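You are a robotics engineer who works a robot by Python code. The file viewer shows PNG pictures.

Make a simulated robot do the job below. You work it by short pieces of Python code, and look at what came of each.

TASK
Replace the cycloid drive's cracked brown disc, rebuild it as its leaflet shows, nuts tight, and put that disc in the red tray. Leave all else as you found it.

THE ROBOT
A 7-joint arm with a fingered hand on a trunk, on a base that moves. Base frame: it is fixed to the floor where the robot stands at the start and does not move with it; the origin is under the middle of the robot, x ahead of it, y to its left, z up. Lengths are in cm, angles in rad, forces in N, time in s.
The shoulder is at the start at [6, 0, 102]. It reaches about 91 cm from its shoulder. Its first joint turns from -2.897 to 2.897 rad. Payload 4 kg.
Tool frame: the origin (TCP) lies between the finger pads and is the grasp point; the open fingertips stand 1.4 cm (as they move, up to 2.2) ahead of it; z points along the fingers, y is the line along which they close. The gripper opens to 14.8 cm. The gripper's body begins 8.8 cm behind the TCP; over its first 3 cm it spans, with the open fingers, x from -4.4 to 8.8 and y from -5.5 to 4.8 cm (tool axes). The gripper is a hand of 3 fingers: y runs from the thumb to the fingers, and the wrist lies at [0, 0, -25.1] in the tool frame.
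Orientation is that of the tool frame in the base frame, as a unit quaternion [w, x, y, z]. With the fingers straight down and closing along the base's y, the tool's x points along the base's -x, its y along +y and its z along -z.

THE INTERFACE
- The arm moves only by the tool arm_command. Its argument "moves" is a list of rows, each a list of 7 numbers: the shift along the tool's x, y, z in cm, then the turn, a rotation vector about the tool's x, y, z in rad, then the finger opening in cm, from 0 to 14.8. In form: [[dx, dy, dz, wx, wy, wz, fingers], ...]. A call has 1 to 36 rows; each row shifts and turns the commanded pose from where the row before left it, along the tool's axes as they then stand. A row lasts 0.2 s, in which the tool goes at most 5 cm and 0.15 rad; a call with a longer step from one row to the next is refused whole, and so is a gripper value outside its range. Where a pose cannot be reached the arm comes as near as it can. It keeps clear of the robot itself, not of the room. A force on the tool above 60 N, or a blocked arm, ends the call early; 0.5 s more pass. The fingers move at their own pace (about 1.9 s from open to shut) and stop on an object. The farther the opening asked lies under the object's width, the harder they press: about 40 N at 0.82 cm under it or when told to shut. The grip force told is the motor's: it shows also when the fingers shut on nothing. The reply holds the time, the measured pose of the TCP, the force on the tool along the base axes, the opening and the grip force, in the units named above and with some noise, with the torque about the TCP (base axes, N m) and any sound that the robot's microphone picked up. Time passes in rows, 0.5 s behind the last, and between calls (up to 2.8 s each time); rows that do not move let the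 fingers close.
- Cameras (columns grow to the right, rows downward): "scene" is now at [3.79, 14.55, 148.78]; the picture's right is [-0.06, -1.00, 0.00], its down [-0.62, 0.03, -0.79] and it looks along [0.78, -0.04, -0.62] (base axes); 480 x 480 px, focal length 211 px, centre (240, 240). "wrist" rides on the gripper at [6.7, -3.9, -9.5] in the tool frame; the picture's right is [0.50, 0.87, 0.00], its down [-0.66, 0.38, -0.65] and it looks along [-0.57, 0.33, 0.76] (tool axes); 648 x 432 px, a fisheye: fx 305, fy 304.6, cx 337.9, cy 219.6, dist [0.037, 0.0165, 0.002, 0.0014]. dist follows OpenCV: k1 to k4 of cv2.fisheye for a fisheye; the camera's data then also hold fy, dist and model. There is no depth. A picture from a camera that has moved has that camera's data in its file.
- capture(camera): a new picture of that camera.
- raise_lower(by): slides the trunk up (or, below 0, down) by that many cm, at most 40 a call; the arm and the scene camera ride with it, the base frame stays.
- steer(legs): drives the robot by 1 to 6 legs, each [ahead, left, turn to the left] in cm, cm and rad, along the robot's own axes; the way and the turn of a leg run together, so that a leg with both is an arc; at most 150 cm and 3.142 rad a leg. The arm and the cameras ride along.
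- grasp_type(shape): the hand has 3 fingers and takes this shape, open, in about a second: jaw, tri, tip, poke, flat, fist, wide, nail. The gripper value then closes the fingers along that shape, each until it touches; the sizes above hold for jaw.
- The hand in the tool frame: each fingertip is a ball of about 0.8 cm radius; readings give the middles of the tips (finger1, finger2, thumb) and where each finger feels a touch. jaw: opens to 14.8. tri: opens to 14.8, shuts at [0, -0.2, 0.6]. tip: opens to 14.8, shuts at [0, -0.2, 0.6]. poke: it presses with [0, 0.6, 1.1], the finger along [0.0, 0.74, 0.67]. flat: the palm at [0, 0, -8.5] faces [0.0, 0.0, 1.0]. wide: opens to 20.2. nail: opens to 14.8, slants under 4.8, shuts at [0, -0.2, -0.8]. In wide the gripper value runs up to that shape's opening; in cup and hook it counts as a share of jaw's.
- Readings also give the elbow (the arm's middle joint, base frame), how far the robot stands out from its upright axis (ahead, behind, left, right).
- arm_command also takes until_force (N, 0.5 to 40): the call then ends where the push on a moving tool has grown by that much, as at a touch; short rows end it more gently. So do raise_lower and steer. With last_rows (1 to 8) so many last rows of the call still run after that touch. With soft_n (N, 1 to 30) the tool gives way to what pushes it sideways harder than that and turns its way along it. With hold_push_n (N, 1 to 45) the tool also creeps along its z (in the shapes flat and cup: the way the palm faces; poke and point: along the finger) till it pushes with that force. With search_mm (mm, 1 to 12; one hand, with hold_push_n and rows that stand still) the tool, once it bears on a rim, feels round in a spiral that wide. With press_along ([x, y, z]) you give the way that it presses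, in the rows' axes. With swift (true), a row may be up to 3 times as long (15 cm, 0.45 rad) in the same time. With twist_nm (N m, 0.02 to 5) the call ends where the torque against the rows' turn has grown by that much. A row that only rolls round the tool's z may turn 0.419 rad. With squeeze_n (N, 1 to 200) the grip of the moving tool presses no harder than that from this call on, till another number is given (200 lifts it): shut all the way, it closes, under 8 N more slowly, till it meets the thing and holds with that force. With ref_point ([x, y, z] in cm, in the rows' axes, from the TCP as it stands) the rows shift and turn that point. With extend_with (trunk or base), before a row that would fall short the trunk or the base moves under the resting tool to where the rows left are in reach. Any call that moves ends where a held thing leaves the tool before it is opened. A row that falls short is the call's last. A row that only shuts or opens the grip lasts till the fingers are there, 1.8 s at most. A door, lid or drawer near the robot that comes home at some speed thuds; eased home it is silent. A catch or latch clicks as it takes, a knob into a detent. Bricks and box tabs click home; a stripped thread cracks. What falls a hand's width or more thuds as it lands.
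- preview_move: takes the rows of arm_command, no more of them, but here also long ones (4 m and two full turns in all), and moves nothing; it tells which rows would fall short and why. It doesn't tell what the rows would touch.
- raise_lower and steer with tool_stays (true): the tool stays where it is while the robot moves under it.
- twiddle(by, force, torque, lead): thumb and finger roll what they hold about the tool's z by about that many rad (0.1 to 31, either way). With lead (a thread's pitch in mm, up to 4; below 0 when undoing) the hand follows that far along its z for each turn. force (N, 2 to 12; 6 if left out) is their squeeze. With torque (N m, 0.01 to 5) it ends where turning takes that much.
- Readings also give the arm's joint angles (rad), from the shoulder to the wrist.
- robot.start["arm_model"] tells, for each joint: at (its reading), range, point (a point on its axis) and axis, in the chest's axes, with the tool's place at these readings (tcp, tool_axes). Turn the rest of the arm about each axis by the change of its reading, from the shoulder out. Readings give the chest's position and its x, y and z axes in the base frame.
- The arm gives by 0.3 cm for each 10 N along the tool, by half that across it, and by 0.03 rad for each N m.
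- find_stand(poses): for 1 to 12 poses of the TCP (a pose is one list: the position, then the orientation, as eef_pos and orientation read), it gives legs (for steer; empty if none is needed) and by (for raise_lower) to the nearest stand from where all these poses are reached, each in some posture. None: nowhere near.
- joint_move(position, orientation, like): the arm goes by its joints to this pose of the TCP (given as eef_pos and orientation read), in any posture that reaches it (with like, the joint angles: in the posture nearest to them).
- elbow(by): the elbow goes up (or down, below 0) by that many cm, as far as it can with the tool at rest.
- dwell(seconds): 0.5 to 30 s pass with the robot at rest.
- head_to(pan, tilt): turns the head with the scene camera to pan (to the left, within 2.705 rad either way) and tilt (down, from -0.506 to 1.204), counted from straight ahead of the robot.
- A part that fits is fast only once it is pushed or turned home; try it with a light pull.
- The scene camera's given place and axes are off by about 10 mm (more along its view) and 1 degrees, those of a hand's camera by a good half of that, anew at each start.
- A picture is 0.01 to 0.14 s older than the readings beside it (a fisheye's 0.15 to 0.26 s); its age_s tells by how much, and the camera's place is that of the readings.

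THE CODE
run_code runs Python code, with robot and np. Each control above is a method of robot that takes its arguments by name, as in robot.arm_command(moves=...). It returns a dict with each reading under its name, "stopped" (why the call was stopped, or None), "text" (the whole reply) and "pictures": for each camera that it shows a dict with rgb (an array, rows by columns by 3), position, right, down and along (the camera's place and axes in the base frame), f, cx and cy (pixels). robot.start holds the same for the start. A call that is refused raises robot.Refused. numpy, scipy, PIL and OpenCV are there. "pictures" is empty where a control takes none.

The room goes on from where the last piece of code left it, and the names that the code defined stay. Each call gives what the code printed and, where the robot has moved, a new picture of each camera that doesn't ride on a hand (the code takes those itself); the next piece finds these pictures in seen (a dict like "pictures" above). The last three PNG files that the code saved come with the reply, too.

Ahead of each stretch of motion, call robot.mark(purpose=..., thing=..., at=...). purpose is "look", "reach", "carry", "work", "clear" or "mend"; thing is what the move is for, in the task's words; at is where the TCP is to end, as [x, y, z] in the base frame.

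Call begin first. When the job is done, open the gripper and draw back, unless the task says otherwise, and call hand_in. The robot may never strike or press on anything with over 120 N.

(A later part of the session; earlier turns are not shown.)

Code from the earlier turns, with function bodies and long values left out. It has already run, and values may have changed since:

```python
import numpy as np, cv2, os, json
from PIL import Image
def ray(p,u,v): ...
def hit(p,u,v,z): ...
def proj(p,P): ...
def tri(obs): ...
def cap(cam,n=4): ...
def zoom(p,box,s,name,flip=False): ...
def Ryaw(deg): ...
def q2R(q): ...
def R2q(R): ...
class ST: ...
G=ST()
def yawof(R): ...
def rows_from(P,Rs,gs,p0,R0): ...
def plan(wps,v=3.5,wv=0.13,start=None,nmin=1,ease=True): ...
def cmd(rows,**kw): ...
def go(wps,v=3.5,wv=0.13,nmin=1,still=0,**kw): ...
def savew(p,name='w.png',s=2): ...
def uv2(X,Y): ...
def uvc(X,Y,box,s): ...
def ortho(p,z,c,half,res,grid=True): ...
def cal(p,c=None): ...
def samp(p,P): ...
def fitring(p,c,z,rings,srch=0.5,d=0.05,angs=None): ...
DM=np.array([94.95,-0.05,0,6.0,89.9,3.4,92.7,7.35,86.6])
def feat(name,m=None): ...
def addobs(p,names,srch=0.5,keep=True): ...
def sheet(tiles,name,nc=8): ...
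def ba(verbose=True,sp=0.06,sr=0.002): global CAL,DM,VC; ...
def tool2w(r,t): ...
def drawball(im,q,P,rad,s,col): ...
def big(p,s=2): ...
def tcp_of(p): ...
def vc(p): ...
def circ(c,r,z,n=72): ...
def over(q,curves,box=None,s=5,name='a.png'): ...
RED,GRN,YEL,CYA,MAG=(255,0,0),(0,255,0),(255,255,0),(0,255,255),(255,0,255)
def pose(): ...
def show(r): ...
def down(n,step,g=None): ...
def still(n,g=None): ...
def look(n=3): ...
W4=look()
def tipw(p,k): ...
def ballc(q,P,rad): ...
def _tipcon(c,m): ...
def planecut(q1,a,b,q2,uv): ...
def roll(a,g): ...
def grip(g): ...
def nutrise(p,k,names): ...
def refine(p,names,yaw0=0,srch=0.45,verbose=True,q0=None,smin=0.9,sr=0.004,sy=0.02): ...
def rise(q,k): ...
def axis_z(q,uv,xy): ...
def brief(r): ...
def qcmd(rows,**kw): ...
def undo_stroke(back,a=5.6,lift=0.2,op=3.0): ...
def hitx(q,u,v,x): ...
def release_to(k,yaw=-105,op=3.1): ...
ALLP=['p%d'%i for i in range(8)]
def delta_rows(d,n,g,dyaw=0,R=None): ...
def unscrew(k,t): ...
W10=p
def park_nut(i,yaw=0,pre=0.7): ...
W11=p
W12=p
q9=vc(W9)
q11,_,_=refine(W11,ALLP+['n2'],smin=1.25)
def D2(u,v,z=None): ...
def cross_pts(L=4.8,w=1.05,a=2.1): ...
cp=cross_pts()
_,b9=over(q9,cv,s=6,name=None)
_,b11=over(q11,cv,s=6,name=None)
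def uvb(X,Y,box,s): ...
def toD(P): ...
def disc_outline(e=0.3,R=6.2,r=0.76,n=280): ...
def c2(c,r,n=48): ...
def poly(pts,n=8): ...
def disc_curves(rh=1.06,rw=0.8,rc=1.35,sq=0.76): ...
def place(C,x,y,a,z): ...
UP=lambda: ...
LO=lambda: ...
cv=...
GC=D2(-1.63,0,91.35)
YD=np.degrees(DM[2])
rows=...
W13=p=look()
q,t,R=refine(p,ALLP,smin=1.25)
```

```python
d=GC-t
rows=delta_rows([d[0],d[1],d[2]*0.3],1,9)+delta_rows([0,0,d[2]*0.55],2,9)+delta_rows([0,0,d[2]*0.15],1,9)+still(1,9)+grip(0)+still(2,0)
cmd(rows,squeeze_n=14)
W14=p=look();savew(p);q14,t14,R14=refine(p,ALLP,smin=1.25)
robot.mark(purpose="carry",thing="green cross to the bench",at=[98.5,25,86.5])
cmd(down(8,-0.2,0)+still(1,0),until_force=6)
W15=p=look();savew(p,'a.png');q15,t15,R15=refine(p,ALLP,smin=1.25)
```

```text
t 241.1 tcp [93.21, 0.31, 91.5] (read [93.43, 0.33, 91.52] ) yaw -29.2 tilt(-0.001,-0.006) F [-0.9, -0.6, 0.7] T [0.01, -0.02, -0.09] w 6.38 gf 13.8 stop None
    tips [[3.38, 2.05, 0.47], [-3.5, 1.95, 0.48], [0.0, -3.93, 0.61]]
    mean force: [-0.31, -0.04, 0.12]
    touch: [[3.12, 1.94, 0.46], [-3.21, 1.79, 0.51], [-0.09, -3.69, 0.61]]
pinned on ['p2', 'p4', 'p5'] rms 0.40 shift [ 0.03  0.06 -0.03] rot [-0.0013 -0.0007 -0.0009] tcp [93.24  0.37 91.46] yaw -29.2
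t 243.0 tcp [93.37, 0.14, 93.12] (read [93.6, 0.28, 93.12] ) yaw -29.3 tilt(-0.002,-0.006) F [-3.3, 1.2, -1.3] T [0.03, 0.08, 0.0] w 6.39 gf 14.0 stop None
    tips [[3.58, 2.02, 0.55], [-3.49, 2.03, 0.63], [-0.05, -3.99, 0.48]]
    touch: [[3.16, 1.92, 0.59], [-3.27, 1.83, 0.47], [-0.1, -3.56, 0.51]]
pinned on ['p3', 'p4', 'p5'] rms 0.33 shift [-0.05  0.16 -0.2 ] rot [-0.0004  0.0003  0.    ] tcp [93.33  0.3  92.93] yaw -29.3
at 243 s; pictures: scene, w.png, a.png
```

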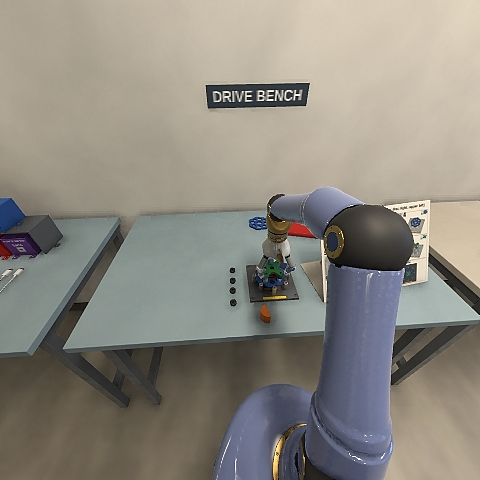

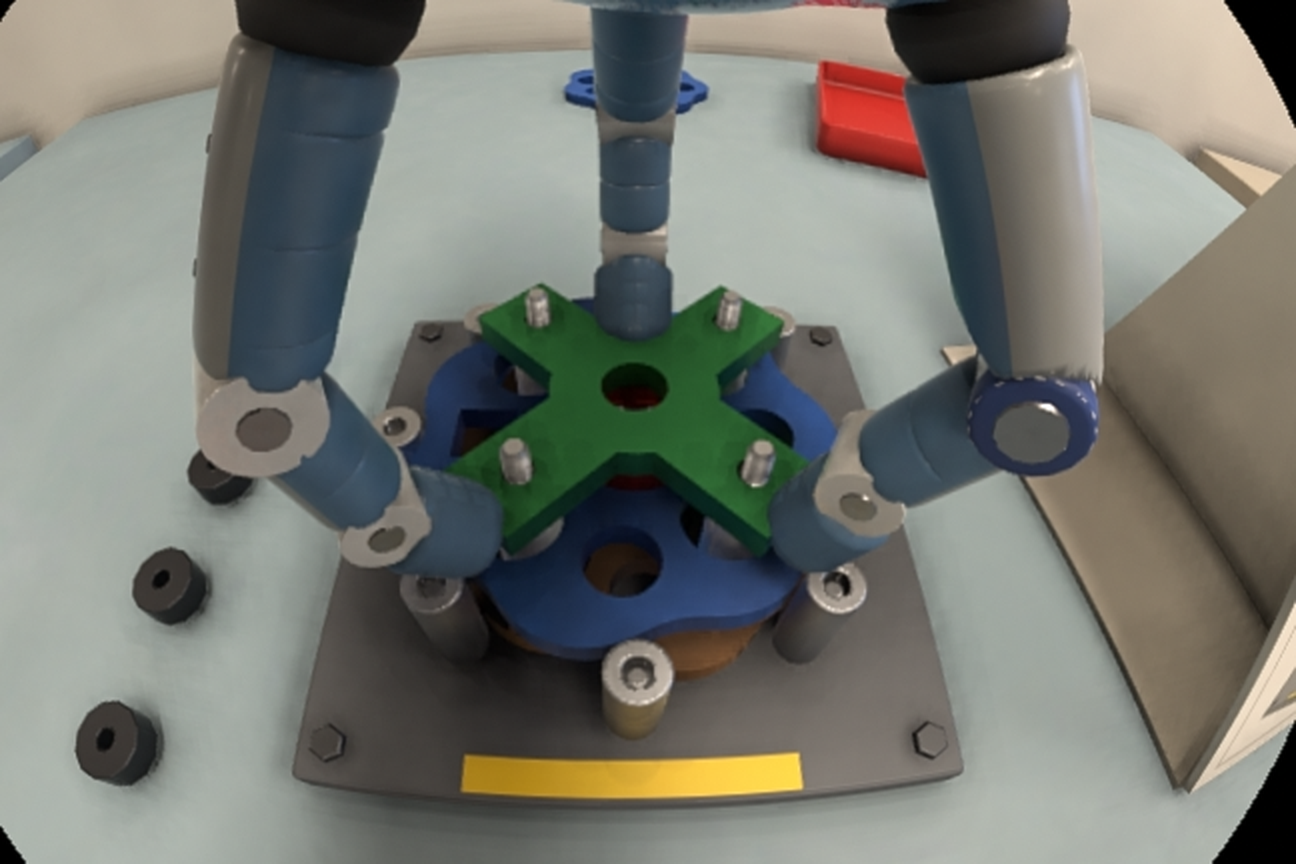

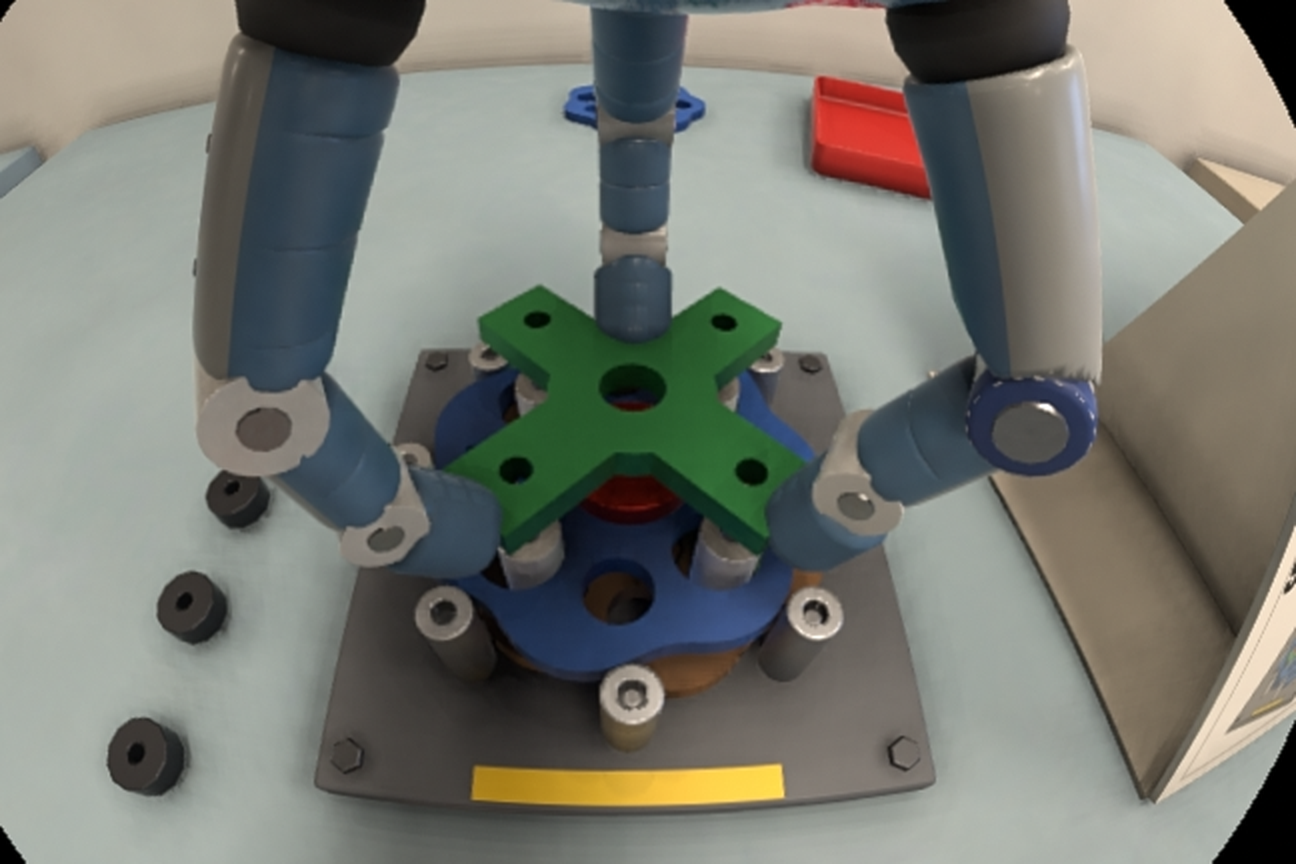

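```python
XC=(98.5,25.5)
t,R=pose()
rows=delta_rows([-0.05,0,0.8],2,0)
rows+=plan([([t[0]-.05,t[1]+0.2,95.2],-29.2,0),([95.5,11,95.0],-29.2,0),([XC[0],XC[1]-1,90],-29.2,0),([XC[0],XC[1],87.1],-29.2,0)],v=2.8,start=(t+[-0.05,0,0.8],R))
qcmd(rows)
cmd(down(10,0.1,0),until_force=2.5)
W16=p=look();savew(p)
```

```text
t 246.4 tcp [98.5, 25.5, 87.04] yaw -29.1 F [0.0, 0.4, -0.9] T [0.01, 0.01, 0.0] w 6.32 gf 14.0 j7 -0.464  []
t 248.9 tcp [98.44, 25.67, 86.51] (read [98.6, 25.59, 86.49] ) yaw -29.1 tilt(-0.001,0.003) F [0.2, -0.2, -0.9] T [-0.02, 0.04, 0.01] w 6.35 gf 14.0 stop stopped in row 10: the force on the tool changed by as much as was asked; the commanded pose now lies on the row's line, as far along as the tool got
    tips [[3.42, 2.12, 0.47], [-3.48, 2.27, 0.54], [0.06, -3.75, 0.5]]
    touch: [[3.08, 1.96, 0.52], [-3.19, 2.05, 0.6], [-0.06, -3.45, 0.49]]
    stopped in row 10: the force on the tool changed by as much as was asked; the commanded pose now lies on the row's line, as far along as the tool got
at 249 s; pictures: scene, w.png
```

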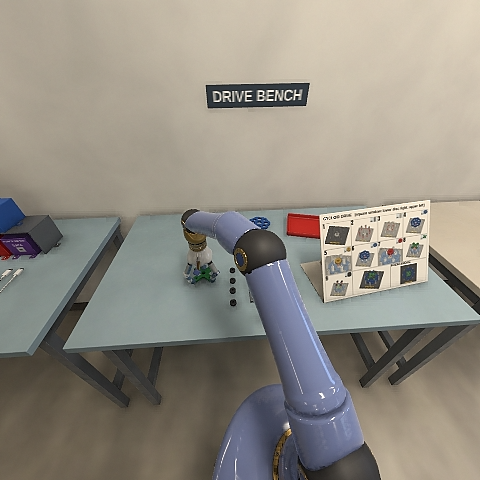

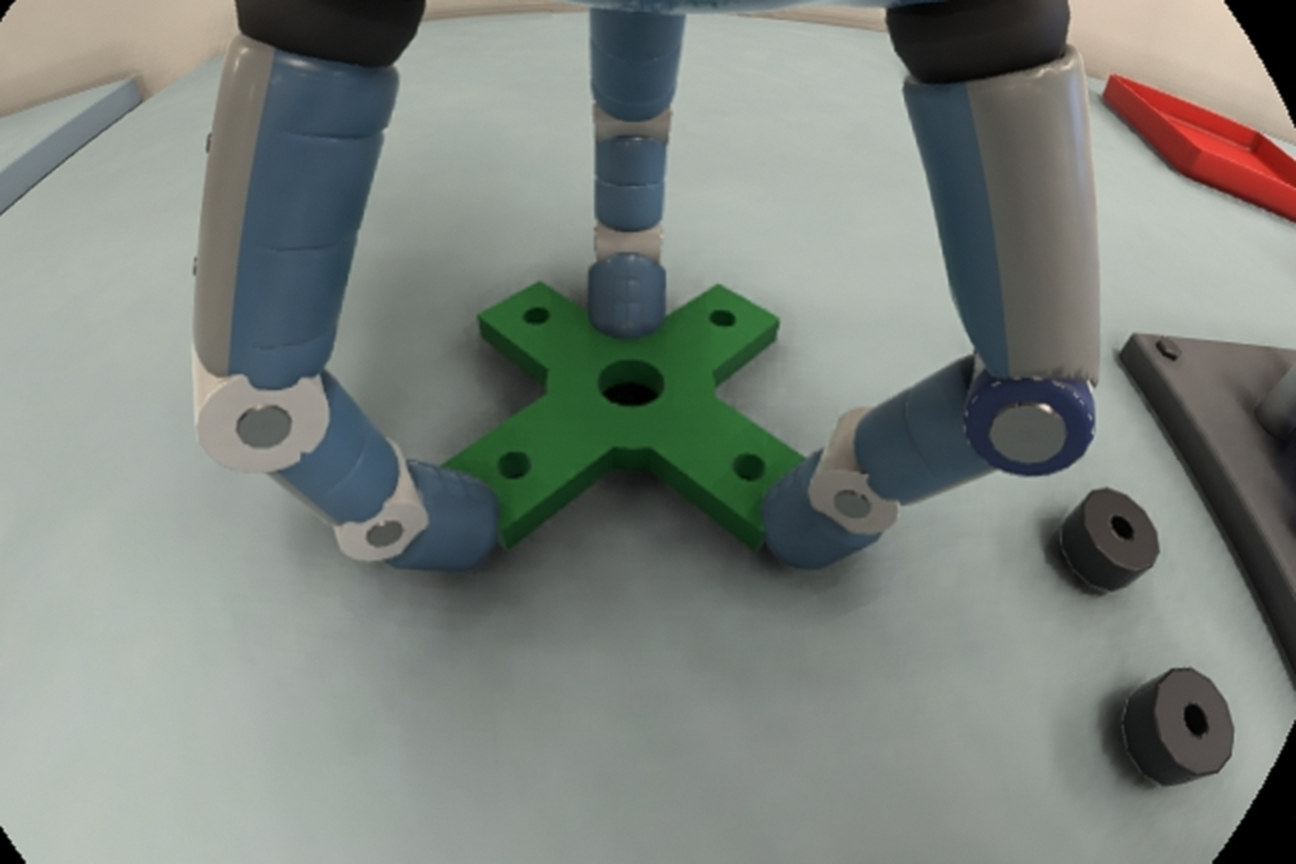

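```python
robot.mark(purpose="reach",thing="red cam",at=[DM[0],DM[1]+0.3,90.5])
t,R=pose();G.grip=8.0
rows=grip(8.0)+plan([([t[0],t[1],89.5],-29.2,8),([t[0]-0.6,t[1]-4,94.5],-32,7),([95.3,5,96.8],-42,5.5),([DM[0],DM[1]+0.3,95.5],-45,5.5)],v=3)+still(2,5.5)
qcmd(rows)
W17=p=look();savew(p);q17,t,R=refine(p,ALLP,smin=1.25);print(G.r['fingertips'])
Image.fromarray((255*(ortho(q17,90.1,DM[:2],5,0.01)/255.)**0.7).astype(np.uint8)).save('a.png')
```

```text
t 252.9 tcp [94.68, 0.69, 95.52] yaw -44.8 F [0.16, 0.3, 0.17] T [0.0, -0.01, -0.01] w 5.6 gf 0.2 j7 -0.686  []
pinned on ['p2', 'p3', 'p4', 'p5', 'p7'] rms 0.11 shift [0.06 0.02 0.01] rot [-0.0006  0.0014  0.0015] tcp [94.74  0.71 95.54] yaw -44.7
[[3.14, 1.72, 0.57], [-3.12, 1.84, 0.59], [-0.04, -3.57, 0.58]]
at 253 s; pictures: scene, w.png, a.png
```

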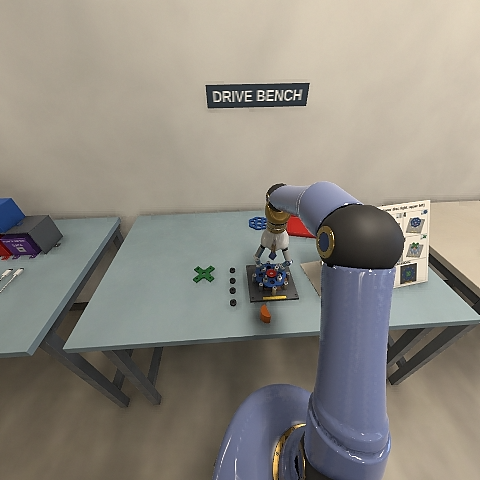

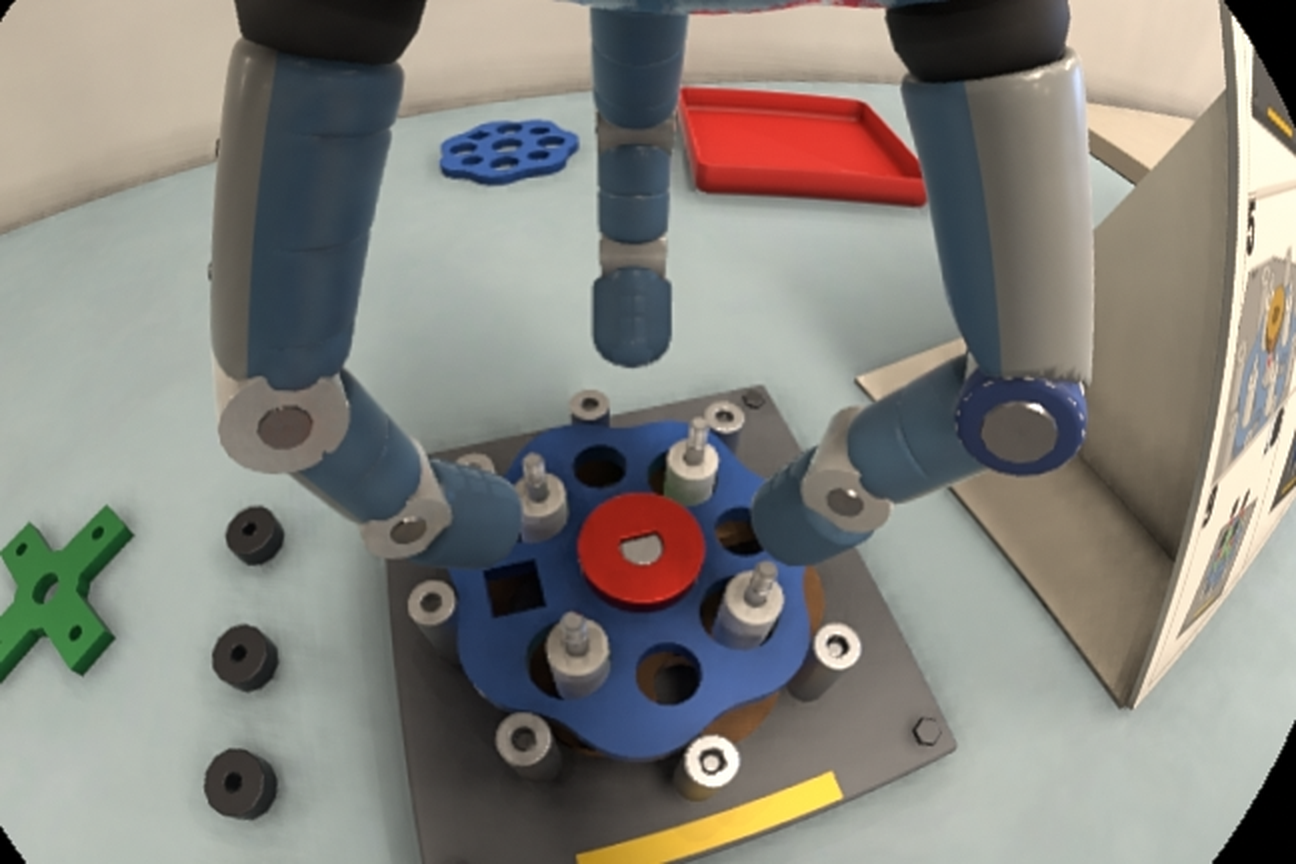

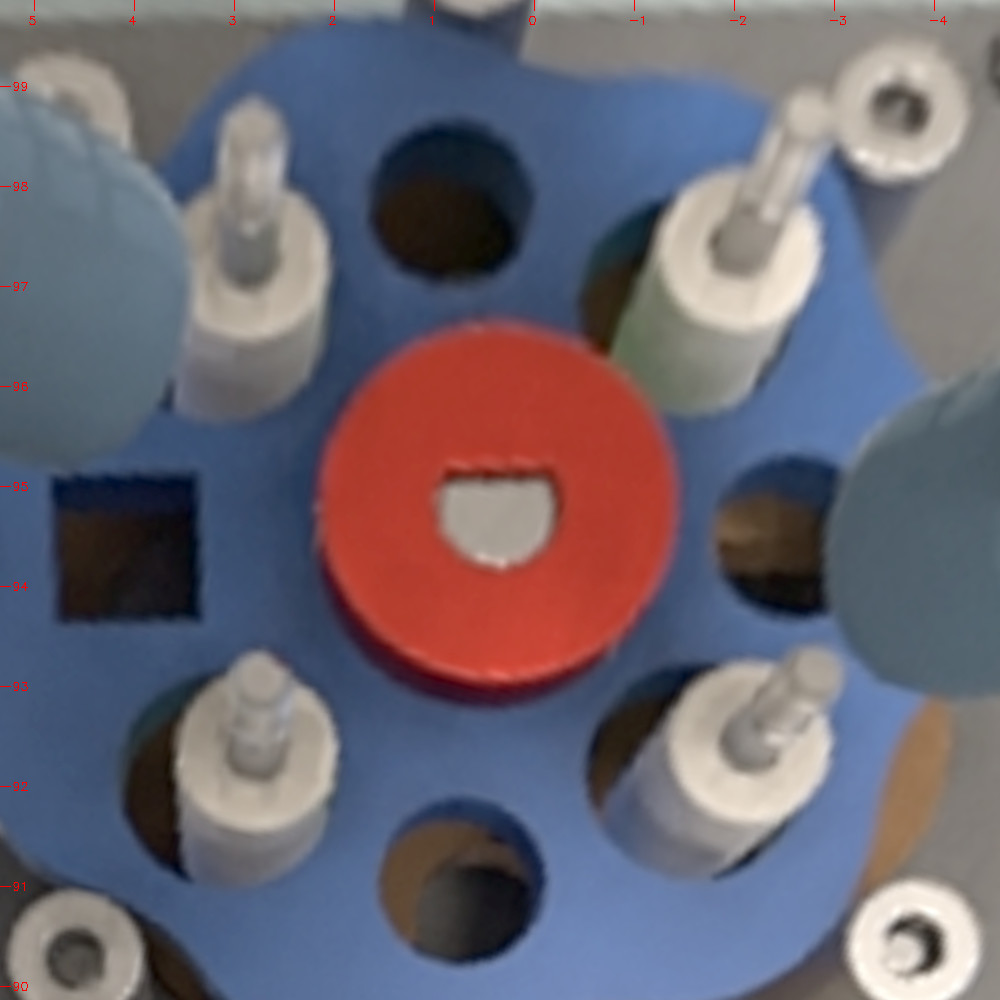

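```python
def fitcirc(q,c,z,r0,srch=0.4,angs=None,rs=np.arange(-0.12,0.121,0.02)):
    best=None
    c,s=fitring(q,c,z,[(r0,0)],srch,angs=angs)
    for dr in rs:
        c1,s=fitring(q,c[:2],z,[(r0+dr,0)],0.06,angs=angs)
        if best is None or s>best[2]: best=(c1,r0+dr,s)
    return best
for z in (89.9,90.1,90.3):
    c,r_,s=fitcirc(q17,DM[:2],z,1.78);print('flange',toD(c),round(r_,2),round(s,2))
for k in (1,2):
  for z in (90.1,90.3):
    c,r_,s=fitcirc(q17,feat('n%d'%k)[:2],z,0.8);print('sleeve',toD(c),round(r_,2),round(s,2))
def Dhole(r=0.6,f=0.35,n=40):
    a=np.arccos(f/r);t=np.linspace(a,2*np.pi-a,n);P=np.c_[r*np.cos(t),r*np.sin(t)];return np.vstack([P,np.linspace(P[-1],P[0],8)])
over(q17,[(circ(DM[:2],1.8,89.98),YEL),(circ(DM[:2],1.8,89.25),GRN),(place(Dhole(),DM[0],DM[1],DM[2],89.9),CYA)]+[(circ(feat('n%d'%k),0.8,90.2),GRN) for k in range(4)]+[(circ(feat('n%d'%k),0.22,91.85),MAG) for k in range(4)],s=9,name='a.png');
```

```text
flange [ 8.00e-02 -1.00e-02  8.99e+01] 1.84 0.86
flange [-2.00e-02  2.00e-02  9.01e+01] 1.8 0.86
flange [-1.20e-01  6.00e-02  9.03e+01] 1.78 0.87
sleeve [-2.45  2.46 90.1 ] 0.82 0.9
sleeve [-2.53  2.47 90.3 ] 0.82 0.9
sleeve [-2.47 -2.45 90.1 ] 0.8 0.88
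sleeve [-2.52 -2.38 90.3 ] 0.8 0.88
at 253 s; pictures: a.png
```

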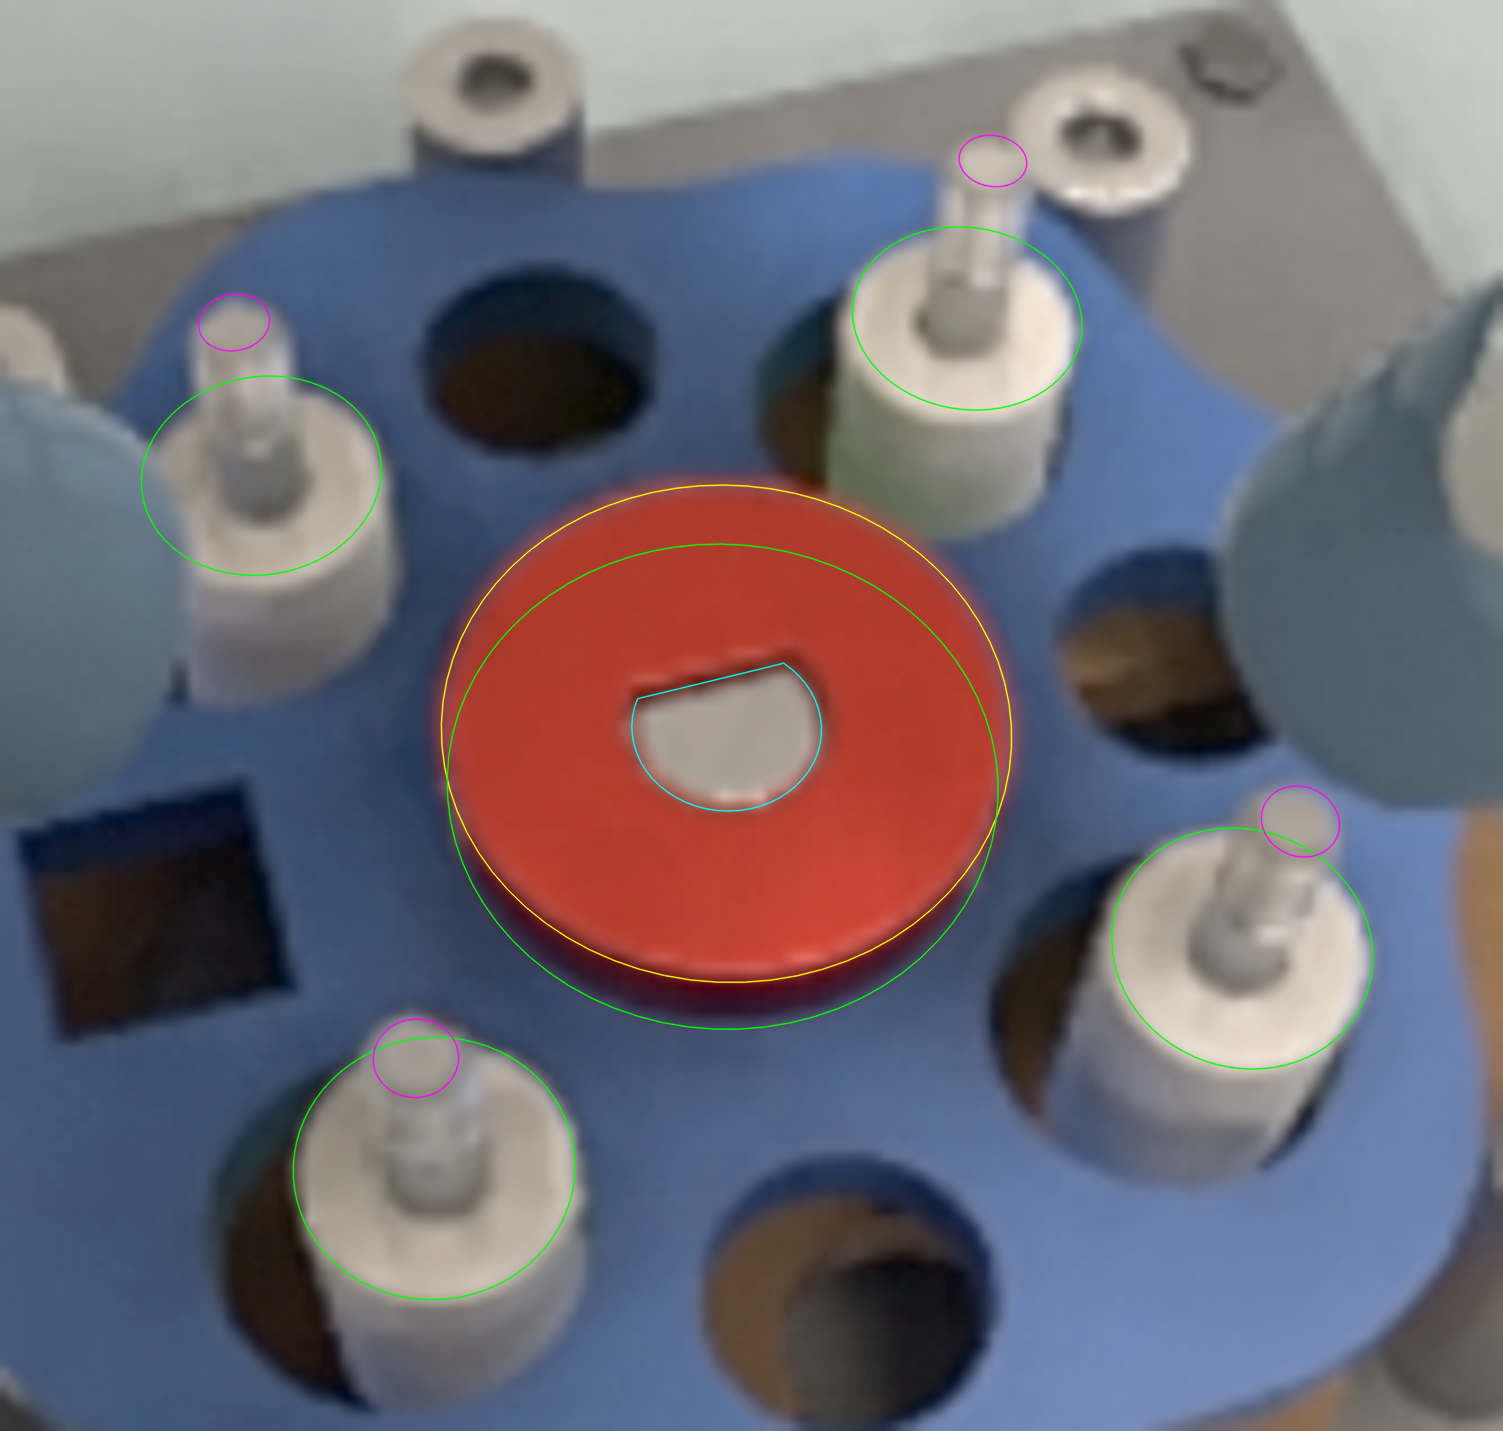

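```python
GR=D2(1.0,0,90.66);robot.mark(purpose="reach",thing="red cam",at=GR.tolist())
tc,Rc=pose();off=t-tc
rows=plan([(np.r_[GR[:2],93.6]-off,-30+YD,4.6)],v=1.2,wv=0.1)+still(1,4.6)
qcmd(rows)
p=look();q,t,R=refine(p,ALLP,smin=1.25);d=GR-t;print(d,G.r['fingertips'])
rows=delta_rows([d[0],d[1],-0.6],2,4.6)+delta_rows([0,0,d[2]+0.6+0.45],5,4.6)+delta_rows([0,0,-0.45],4,4.6)+still(1,4.6)
cmd(rows,until_force=3)
W18=p=look();savew(p);q,t,R=refine(p,ALLP,smin=1.25)
```

```text
t 254.0 tcp [95.93, 0.04, 93.4] yaw -29.5 F [-0.3, 0.5, -0.6] T [0.03, -0.02, 0.01] w 4.44 gf 0.0 j7 -0.935  []
pinned on ['p1', 'p2', 'p3', 'p4', 'p5', 'p6', 'p7'] rms 0.16 shift [-0.12  0.25  0.15] rot [-0.0017  0.0019 -0.017 ] tcp [95.81  0.29 93.56] yaw -30.5
[ 0.05733848  0.07247109 -2.89620914] [[2.64, 1.48, 0.63], [-2.6, 1.46, 0.67], [0.03, -3.1, 0.47]]
t 256.3 tcp [95.92, 0.35, 90.97] (read [96.08, 0.36, 90.9] ) yaw -29.6 tilt(0.004,0.003) F [1.0, -0.3, 0.1] T [0.0, -0.01, 0.05] w 4.51 gf 0.0 stop stopped in row 9: the force on the tool changed by as much as was asked; the commanded pose now lies on the row's line, as far along as the tool got
    tips [[2.72, 1.49, 0.59], [-2.69, 1.66, 0.62], [0.03, -3.1, 0.47]]
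    touch: [[2.86, 1.14, 1.49], [-2.9, 1.15, 1.52], -]
    stopped in row 9: the force on the tool changed by as much as was asked; the commanded pose now lies on the row's line, as far along as the tool got
pinned on ['p1', 'p3', 'p4', 'p5', 'p7'] rms 0.32 shift [ 0.02  0.08 -0.1 ] rot [-0.0021 -0.0016 -0.0008] tcp [95.94  0.43 90.87] yaw -29.6
at 256 s; pictures: scene, w.png
```

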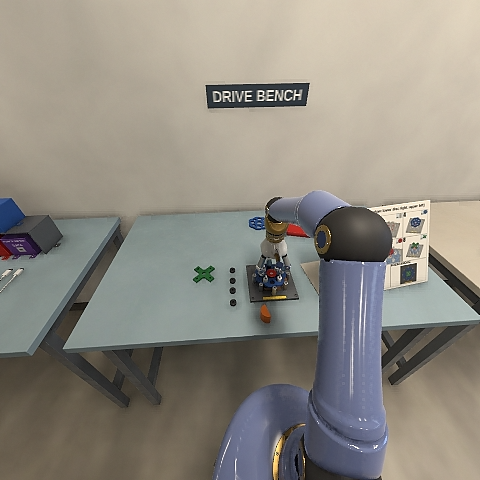

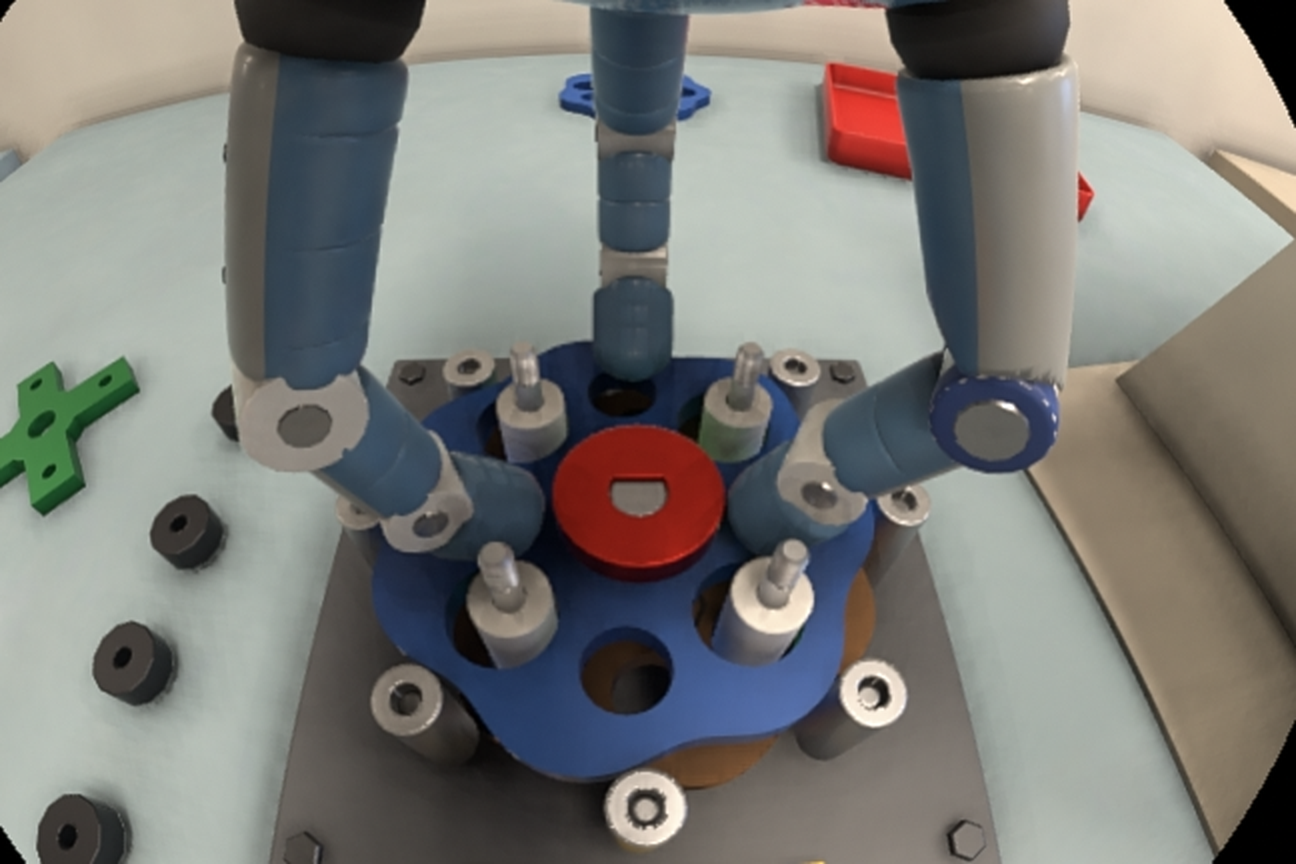

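```python
cmd(grip(0)+still(2,0),squeeze_n=12)
W19=p=look();savew(p)
robot.mark(purpose="carry",thing="red cam to the bench",at=[84,22,86.8])
cmd(down(4,-0.15,0)+down(6,-0.25,0)+still(1,0),until_force=6)
W20=p=look();savew(p,'a.png');q20,t,R=refine(p,ALLP,smin=1.25)
```

```text
t 257.6 tcp [95.92, 0.37, 90.94] (read [96.09, 0.39, 90.87] ) yaw -29.5 tilt(0.003,0.003) F [-2.0, 0.3, 0.5] T [-0.01, 0.0, 0.02] w 3.56 gf 9.1 stop None
    tips [[2.15, 1.29, 0.6], [-1.24, 0.7, 0.46], [0.02, -2.87, 0.49]]
    mean force: [-0.15, 0.28, 0.99]
    touch: [[1.82, 0.81, 0.7], [-0.69, 0.31, 0.68], [0.23, -2.29, 0.72]]
t 259.5 tcp [95.99, 0.24, 91.83] (read [96.1, 0.22, 91.91] ) yaw -29.5 tilt(0.004,0.003) F [1.1, -0.4, 0.8] T [-0.04, 0.02, -0.01] w 2.02 gf 12.0 stop stopped in row 7: the held thing left the tool; the commanded pose is now the measured one
    tips [[0.93, 0.35, 0.11], [-0.23, -0.04, -0.04], [-0.03, -1.27, 0.23]]
    stopped in row 7: the held thing left the tool; the commanded pose is now the measured one
pinned on ['p2', 'p3', 'p4', 'p5', 'p6'] rms 0.17 shift [-0.1   0.06  0.04] rot [-0.0021 -0.0008 -0.0022] tcp [95.89  0.31 91.86] yaw -29.6
at 260 s; pictures: scene, w.png, a.png
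```

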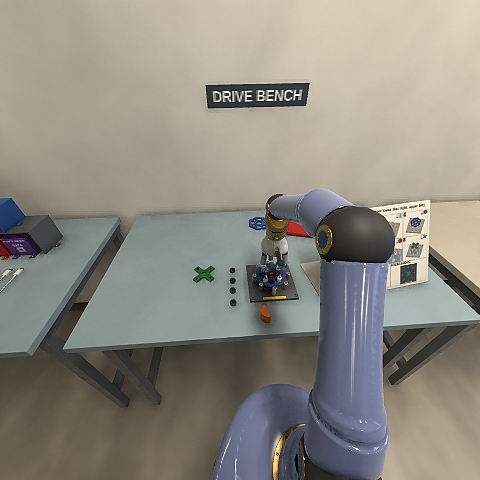

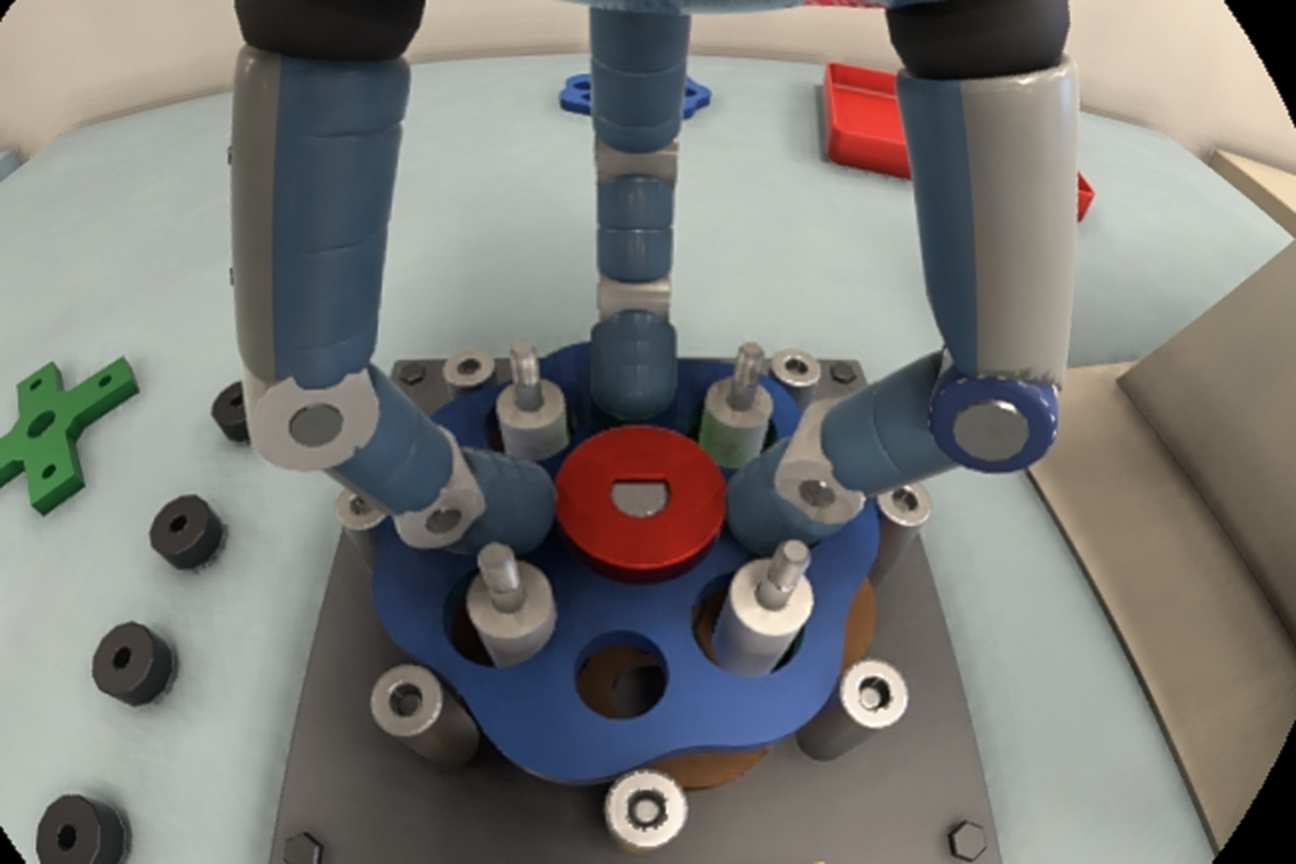

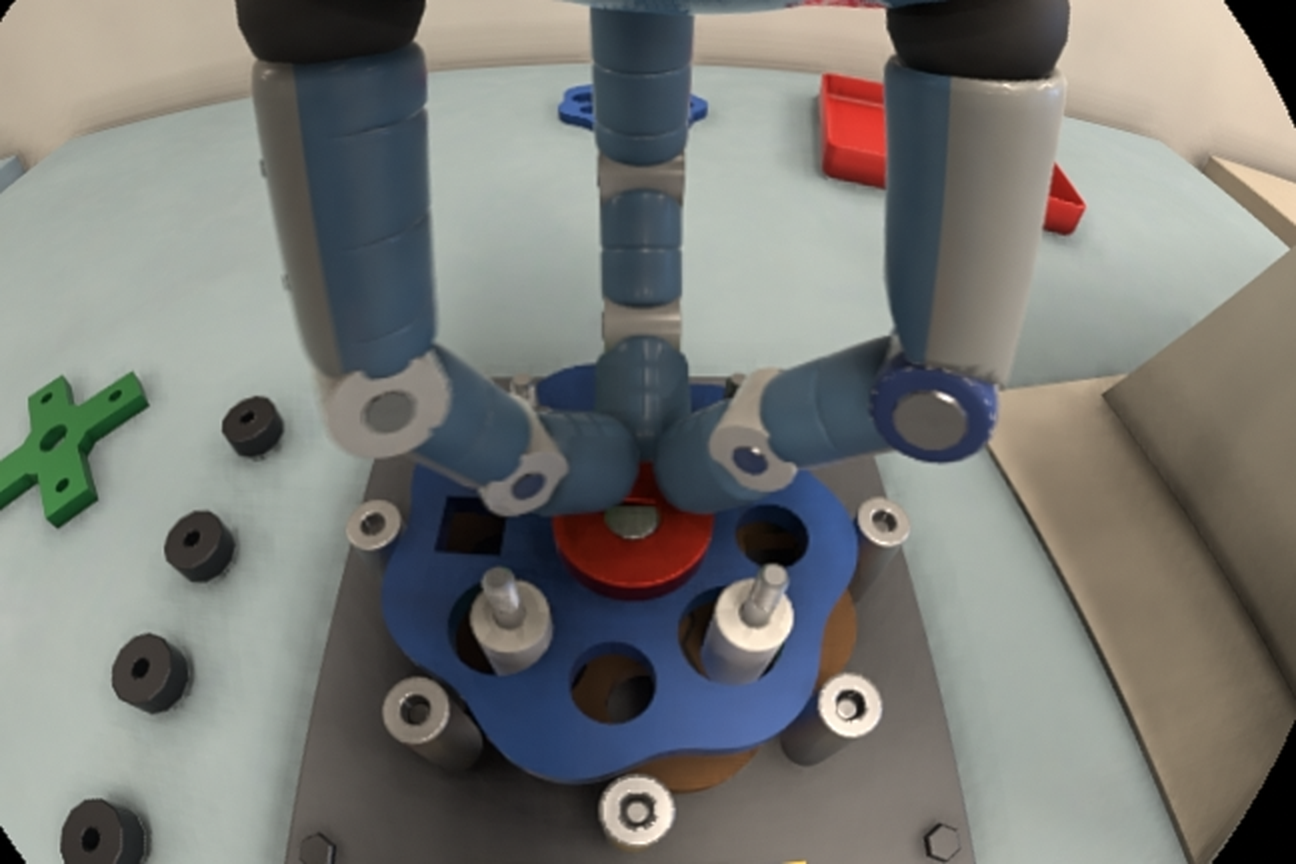

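```python
from scipy.spatial import cKDTree
OUT=disc_outline(n=1400)
def rimgrip(T,az,dc,da,pad=0.45):
    """T: TCP in drive frame, az: azimuth of finger2; disc centre dc, window azimuth da. returns per finger (r contact, off-normal deg, roller clearance)"""
    O=place(OUT,dc[0],dc[1],da,0)[:,:2];tree=cKDTree(O);rol=6.2*np.c_[np.cos(np.arange(8)*np.pi/4),np.sin(np.arange(8)*np.pi/4)]
    out=[]
    for k in range(3):
        a=az+k*2*np.pi/3;d=np.array([np.cos(a),np.sin(a)]);s=np.arange(8.6,3,-0.02);P=T+s[:,None]*d
        dist,i=tree.query(P);j=np.argmax(dist<pad);n=(P[j]-O[i[j]]);n/=np.linalg.norm(n)
        cl=np.min(np.linalg.norm(P[:j+1,None]-rol[None],axis=2))-0.7-1.0
        out.append((s[j],np.degrees(np.arcsin(d[0]*n[1]-d[1]*n[0])),cl))
    return np.array(out)
for g in range(8):
    A=np.radians(22.5+45*g);best=None
    for off in (1.2,1.5,1.8):
        b=None
        for lat in np.arange(-0.6,0.61,0.15):
            for dz in np.radians(np.arange(-6,6.1,2)):
                T=-off*np.array([np.cos(A),np.sin(A)])+lat*np.array([-np.sin(A),np.cos(A)])
                o=rimgrip(T,A+dz,(0,0.3),np.pi/2)
                sc=o[:,2].min()-0.004*np.abs(o[:,1]).max()
                if b is None or sc>b[0]: b=(sc,T,A+dz,o)
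        print(g,off,'T',np.round(b[1],2),'az %.1f'%np.degrees(b[2]),'r',np.round(b[3][:,0],2),'offn',np.round(b[3][:,1]),'cl',np.round(b[3][:,2],2))
```

```text
0 1.2 T [-1.11 -0.46] az 22.5 r [7.42 5.42 4.82] offn [  6.  -5. -32.] cl [0.72 0.15 0.15]
0 1.5 T [-1.39 -0.57] az 22.5 r [7.72 5.28 4.5 ] offn [  6.   3. -34.] cl [0.72 0.41 0.41]
0 1.8 T [-1.61 -0.83] az 22.5 r [8.04 5.24 4.1 ] offn [  4.   8. -28.] cl [0.58 0.7  0.59]
1 1.2 T [-0.46 -1.11] az 67.5 r [7.66 5.   4.6 ] offn [  1.  -9. -10.] cl [0.78 0.15 0.15]
1 1.5 T [-0.57 -1.39] az 67.5 r [7.96 4.86 4.44] offn [ 1. -4. -1.] cl [0.78 0.41 0.41]
1 1.8 T [-0.55 -1.72] az 67.5 r [8.26 4.86 4.16] offn [0. 2. 3.] cl [0.64 0.56 0.59]
2 1.2 T [ 0.46 -1.11] az 112.5 r [7.66 4.6  5.  ] offn [-1. 10.  9.] cl [0.78 0.15 0.15]
2 1.5 T [ 0.57 -1.39] az 112.5 r [7.96 4.44 4.86] offn [-1.  1.  4.] cl [0.78 0.41 0.41]
2 1.8 T [ 0.55 -1.72] az 112.5 r [8.26 4.16 4.86] offn [-0. -3. -2.] cl [0.64 0.59 0.56]
3 1.2 T [ 1.11 -0.46] az 157.5 r [7.42 4.82 5.42] offn [-6. 32.  5.] cl [0.72 0.15 0.15]
3 1.5 T [ 1.39 -0.57] az 157.5 r [7.72 4.5  5.28] offn [-6. 34. -3.] cl [0.72 0.41 0.41]
3 1.8 T [ 1.61 -0.83] az 157.5 r [8.04 4.1  5.24] offn [-4. 28. -8.] cl [0.58 0.59 0.7 ]
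4 1.2 T [1.11 0.46] az 202.5 r [7.02 5.24 5.7 ] offn [-17.  21.   0.] cl [0.67 0.15 0.15]
4 1.5 T [1.39 0.57] az 202.5 r [7.32 5.   5.54] offn [-17.  26.  -5.] cl [0.67 0.41 0.41]
4 1.8 T [1.66 0.69] az 202.5 r [7.62 4.7  5.36] offn [-17.  33. -10.] cl [0.67 0.62 0.67]
5 1.2 T [0.46 1.11] az 247.5 r [6.58 5.58 5.74] offn [-18.   9.  -3.] cl [0.67 0.15 0.16]
5 1.5 T [0.57 1.39] az 247.5 r [6.88 5.36 5.56] offn [-18.  15.  -8.] cl [0.67 0.41 0.41]
5 1.8 T [0.69 1.66] az 247.5 r [7.18 5.14 5.36] offn [-18.  21. -16.] cl [0.67 0.67 0.67]
6 1.2 T [-0.46  1.11] az 292.5 r [6.58 5.74 5.58] offn [18.  3. -9.] cl [0.67 0.16 0.15]
6 1.5 T [-0.57  1.39] az 292.5 r [6.88 5.56 5.36] offn [ 18.   8. -15.] cl [0.67 0.41 0.41]
6 1.8 T [-0.69  1.66] az 292.5 r [7.18 5.36 5.14] offn [ 18.  16. -21.] cl [0.67 0.67 0.67]
7 1.2 T [-1.11  0.46] az 337.5 r [7.02 5.7  5.24] offn [ 17.  -0. -21.] cl [0.67 0.15 0.15]
7 1.5 T [-1.39  0.57] az 337.5 r [7.32 5.54 5.  ] offn [ 17.   5. -26.] cl [0.67 0.41 0.41]
7 1.8 T [-1.66  0.69] az 337.5 r [7.62 5.36 4.7 ] offn [ 17.  10. -33.] cl [0.67 0.67 0.62]
at 260 s; pictures: none, as the robot has not moved
```

```python
GU=D2(-0.54,1.29,89.5);YU=292.5-360-30+YD
robot.mark(purpose="reach",thing="upper blue disc with the red cam in it",at=GU.tolist())
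tc,Rc=pose();G.grip=2.0
rows=plan([([tc[0],tc[1],94.2],-30,8),([GU[0],GU[1],94.5],YU+12,13.8),([GU[0],GU[1],92.6],YU,13.8)],v=1.5,wv=0.145)+still(3,13.8)
qcmd(rows)
W21=p=look();savew(p);q21,t,R=refine(p,ALLP,smin=1.25);print(G.r['fingertips'],GU-t)
```

```text
t 263.2 tcp [94.23, 1.79, 92.72] yaw -96.6 F [0.19, 0.07, -0.33] T [0.0, 0.01, -0.01] w 13.79 gf 0.1 j7 0.178  []
pinned on ['p0', 'p1', 'p2', 'p3', 'p4', 'p5', 'p6', 'p7'] rms 0.30 shift [ 0.04 -0.04 -0.04] rot [-0.002  -0.0001 -0.0001] tcp [94.27  1.75 92.67] yaw -96.6
[[6.63, 3.87, 0.53], [-6.74, 3.96, 0.65], [-0.03, -7.68, 0.59]] [ 0.03577088 -0.1142285  -3.17221543]
at 263 s; pictures: scene, w.png
```

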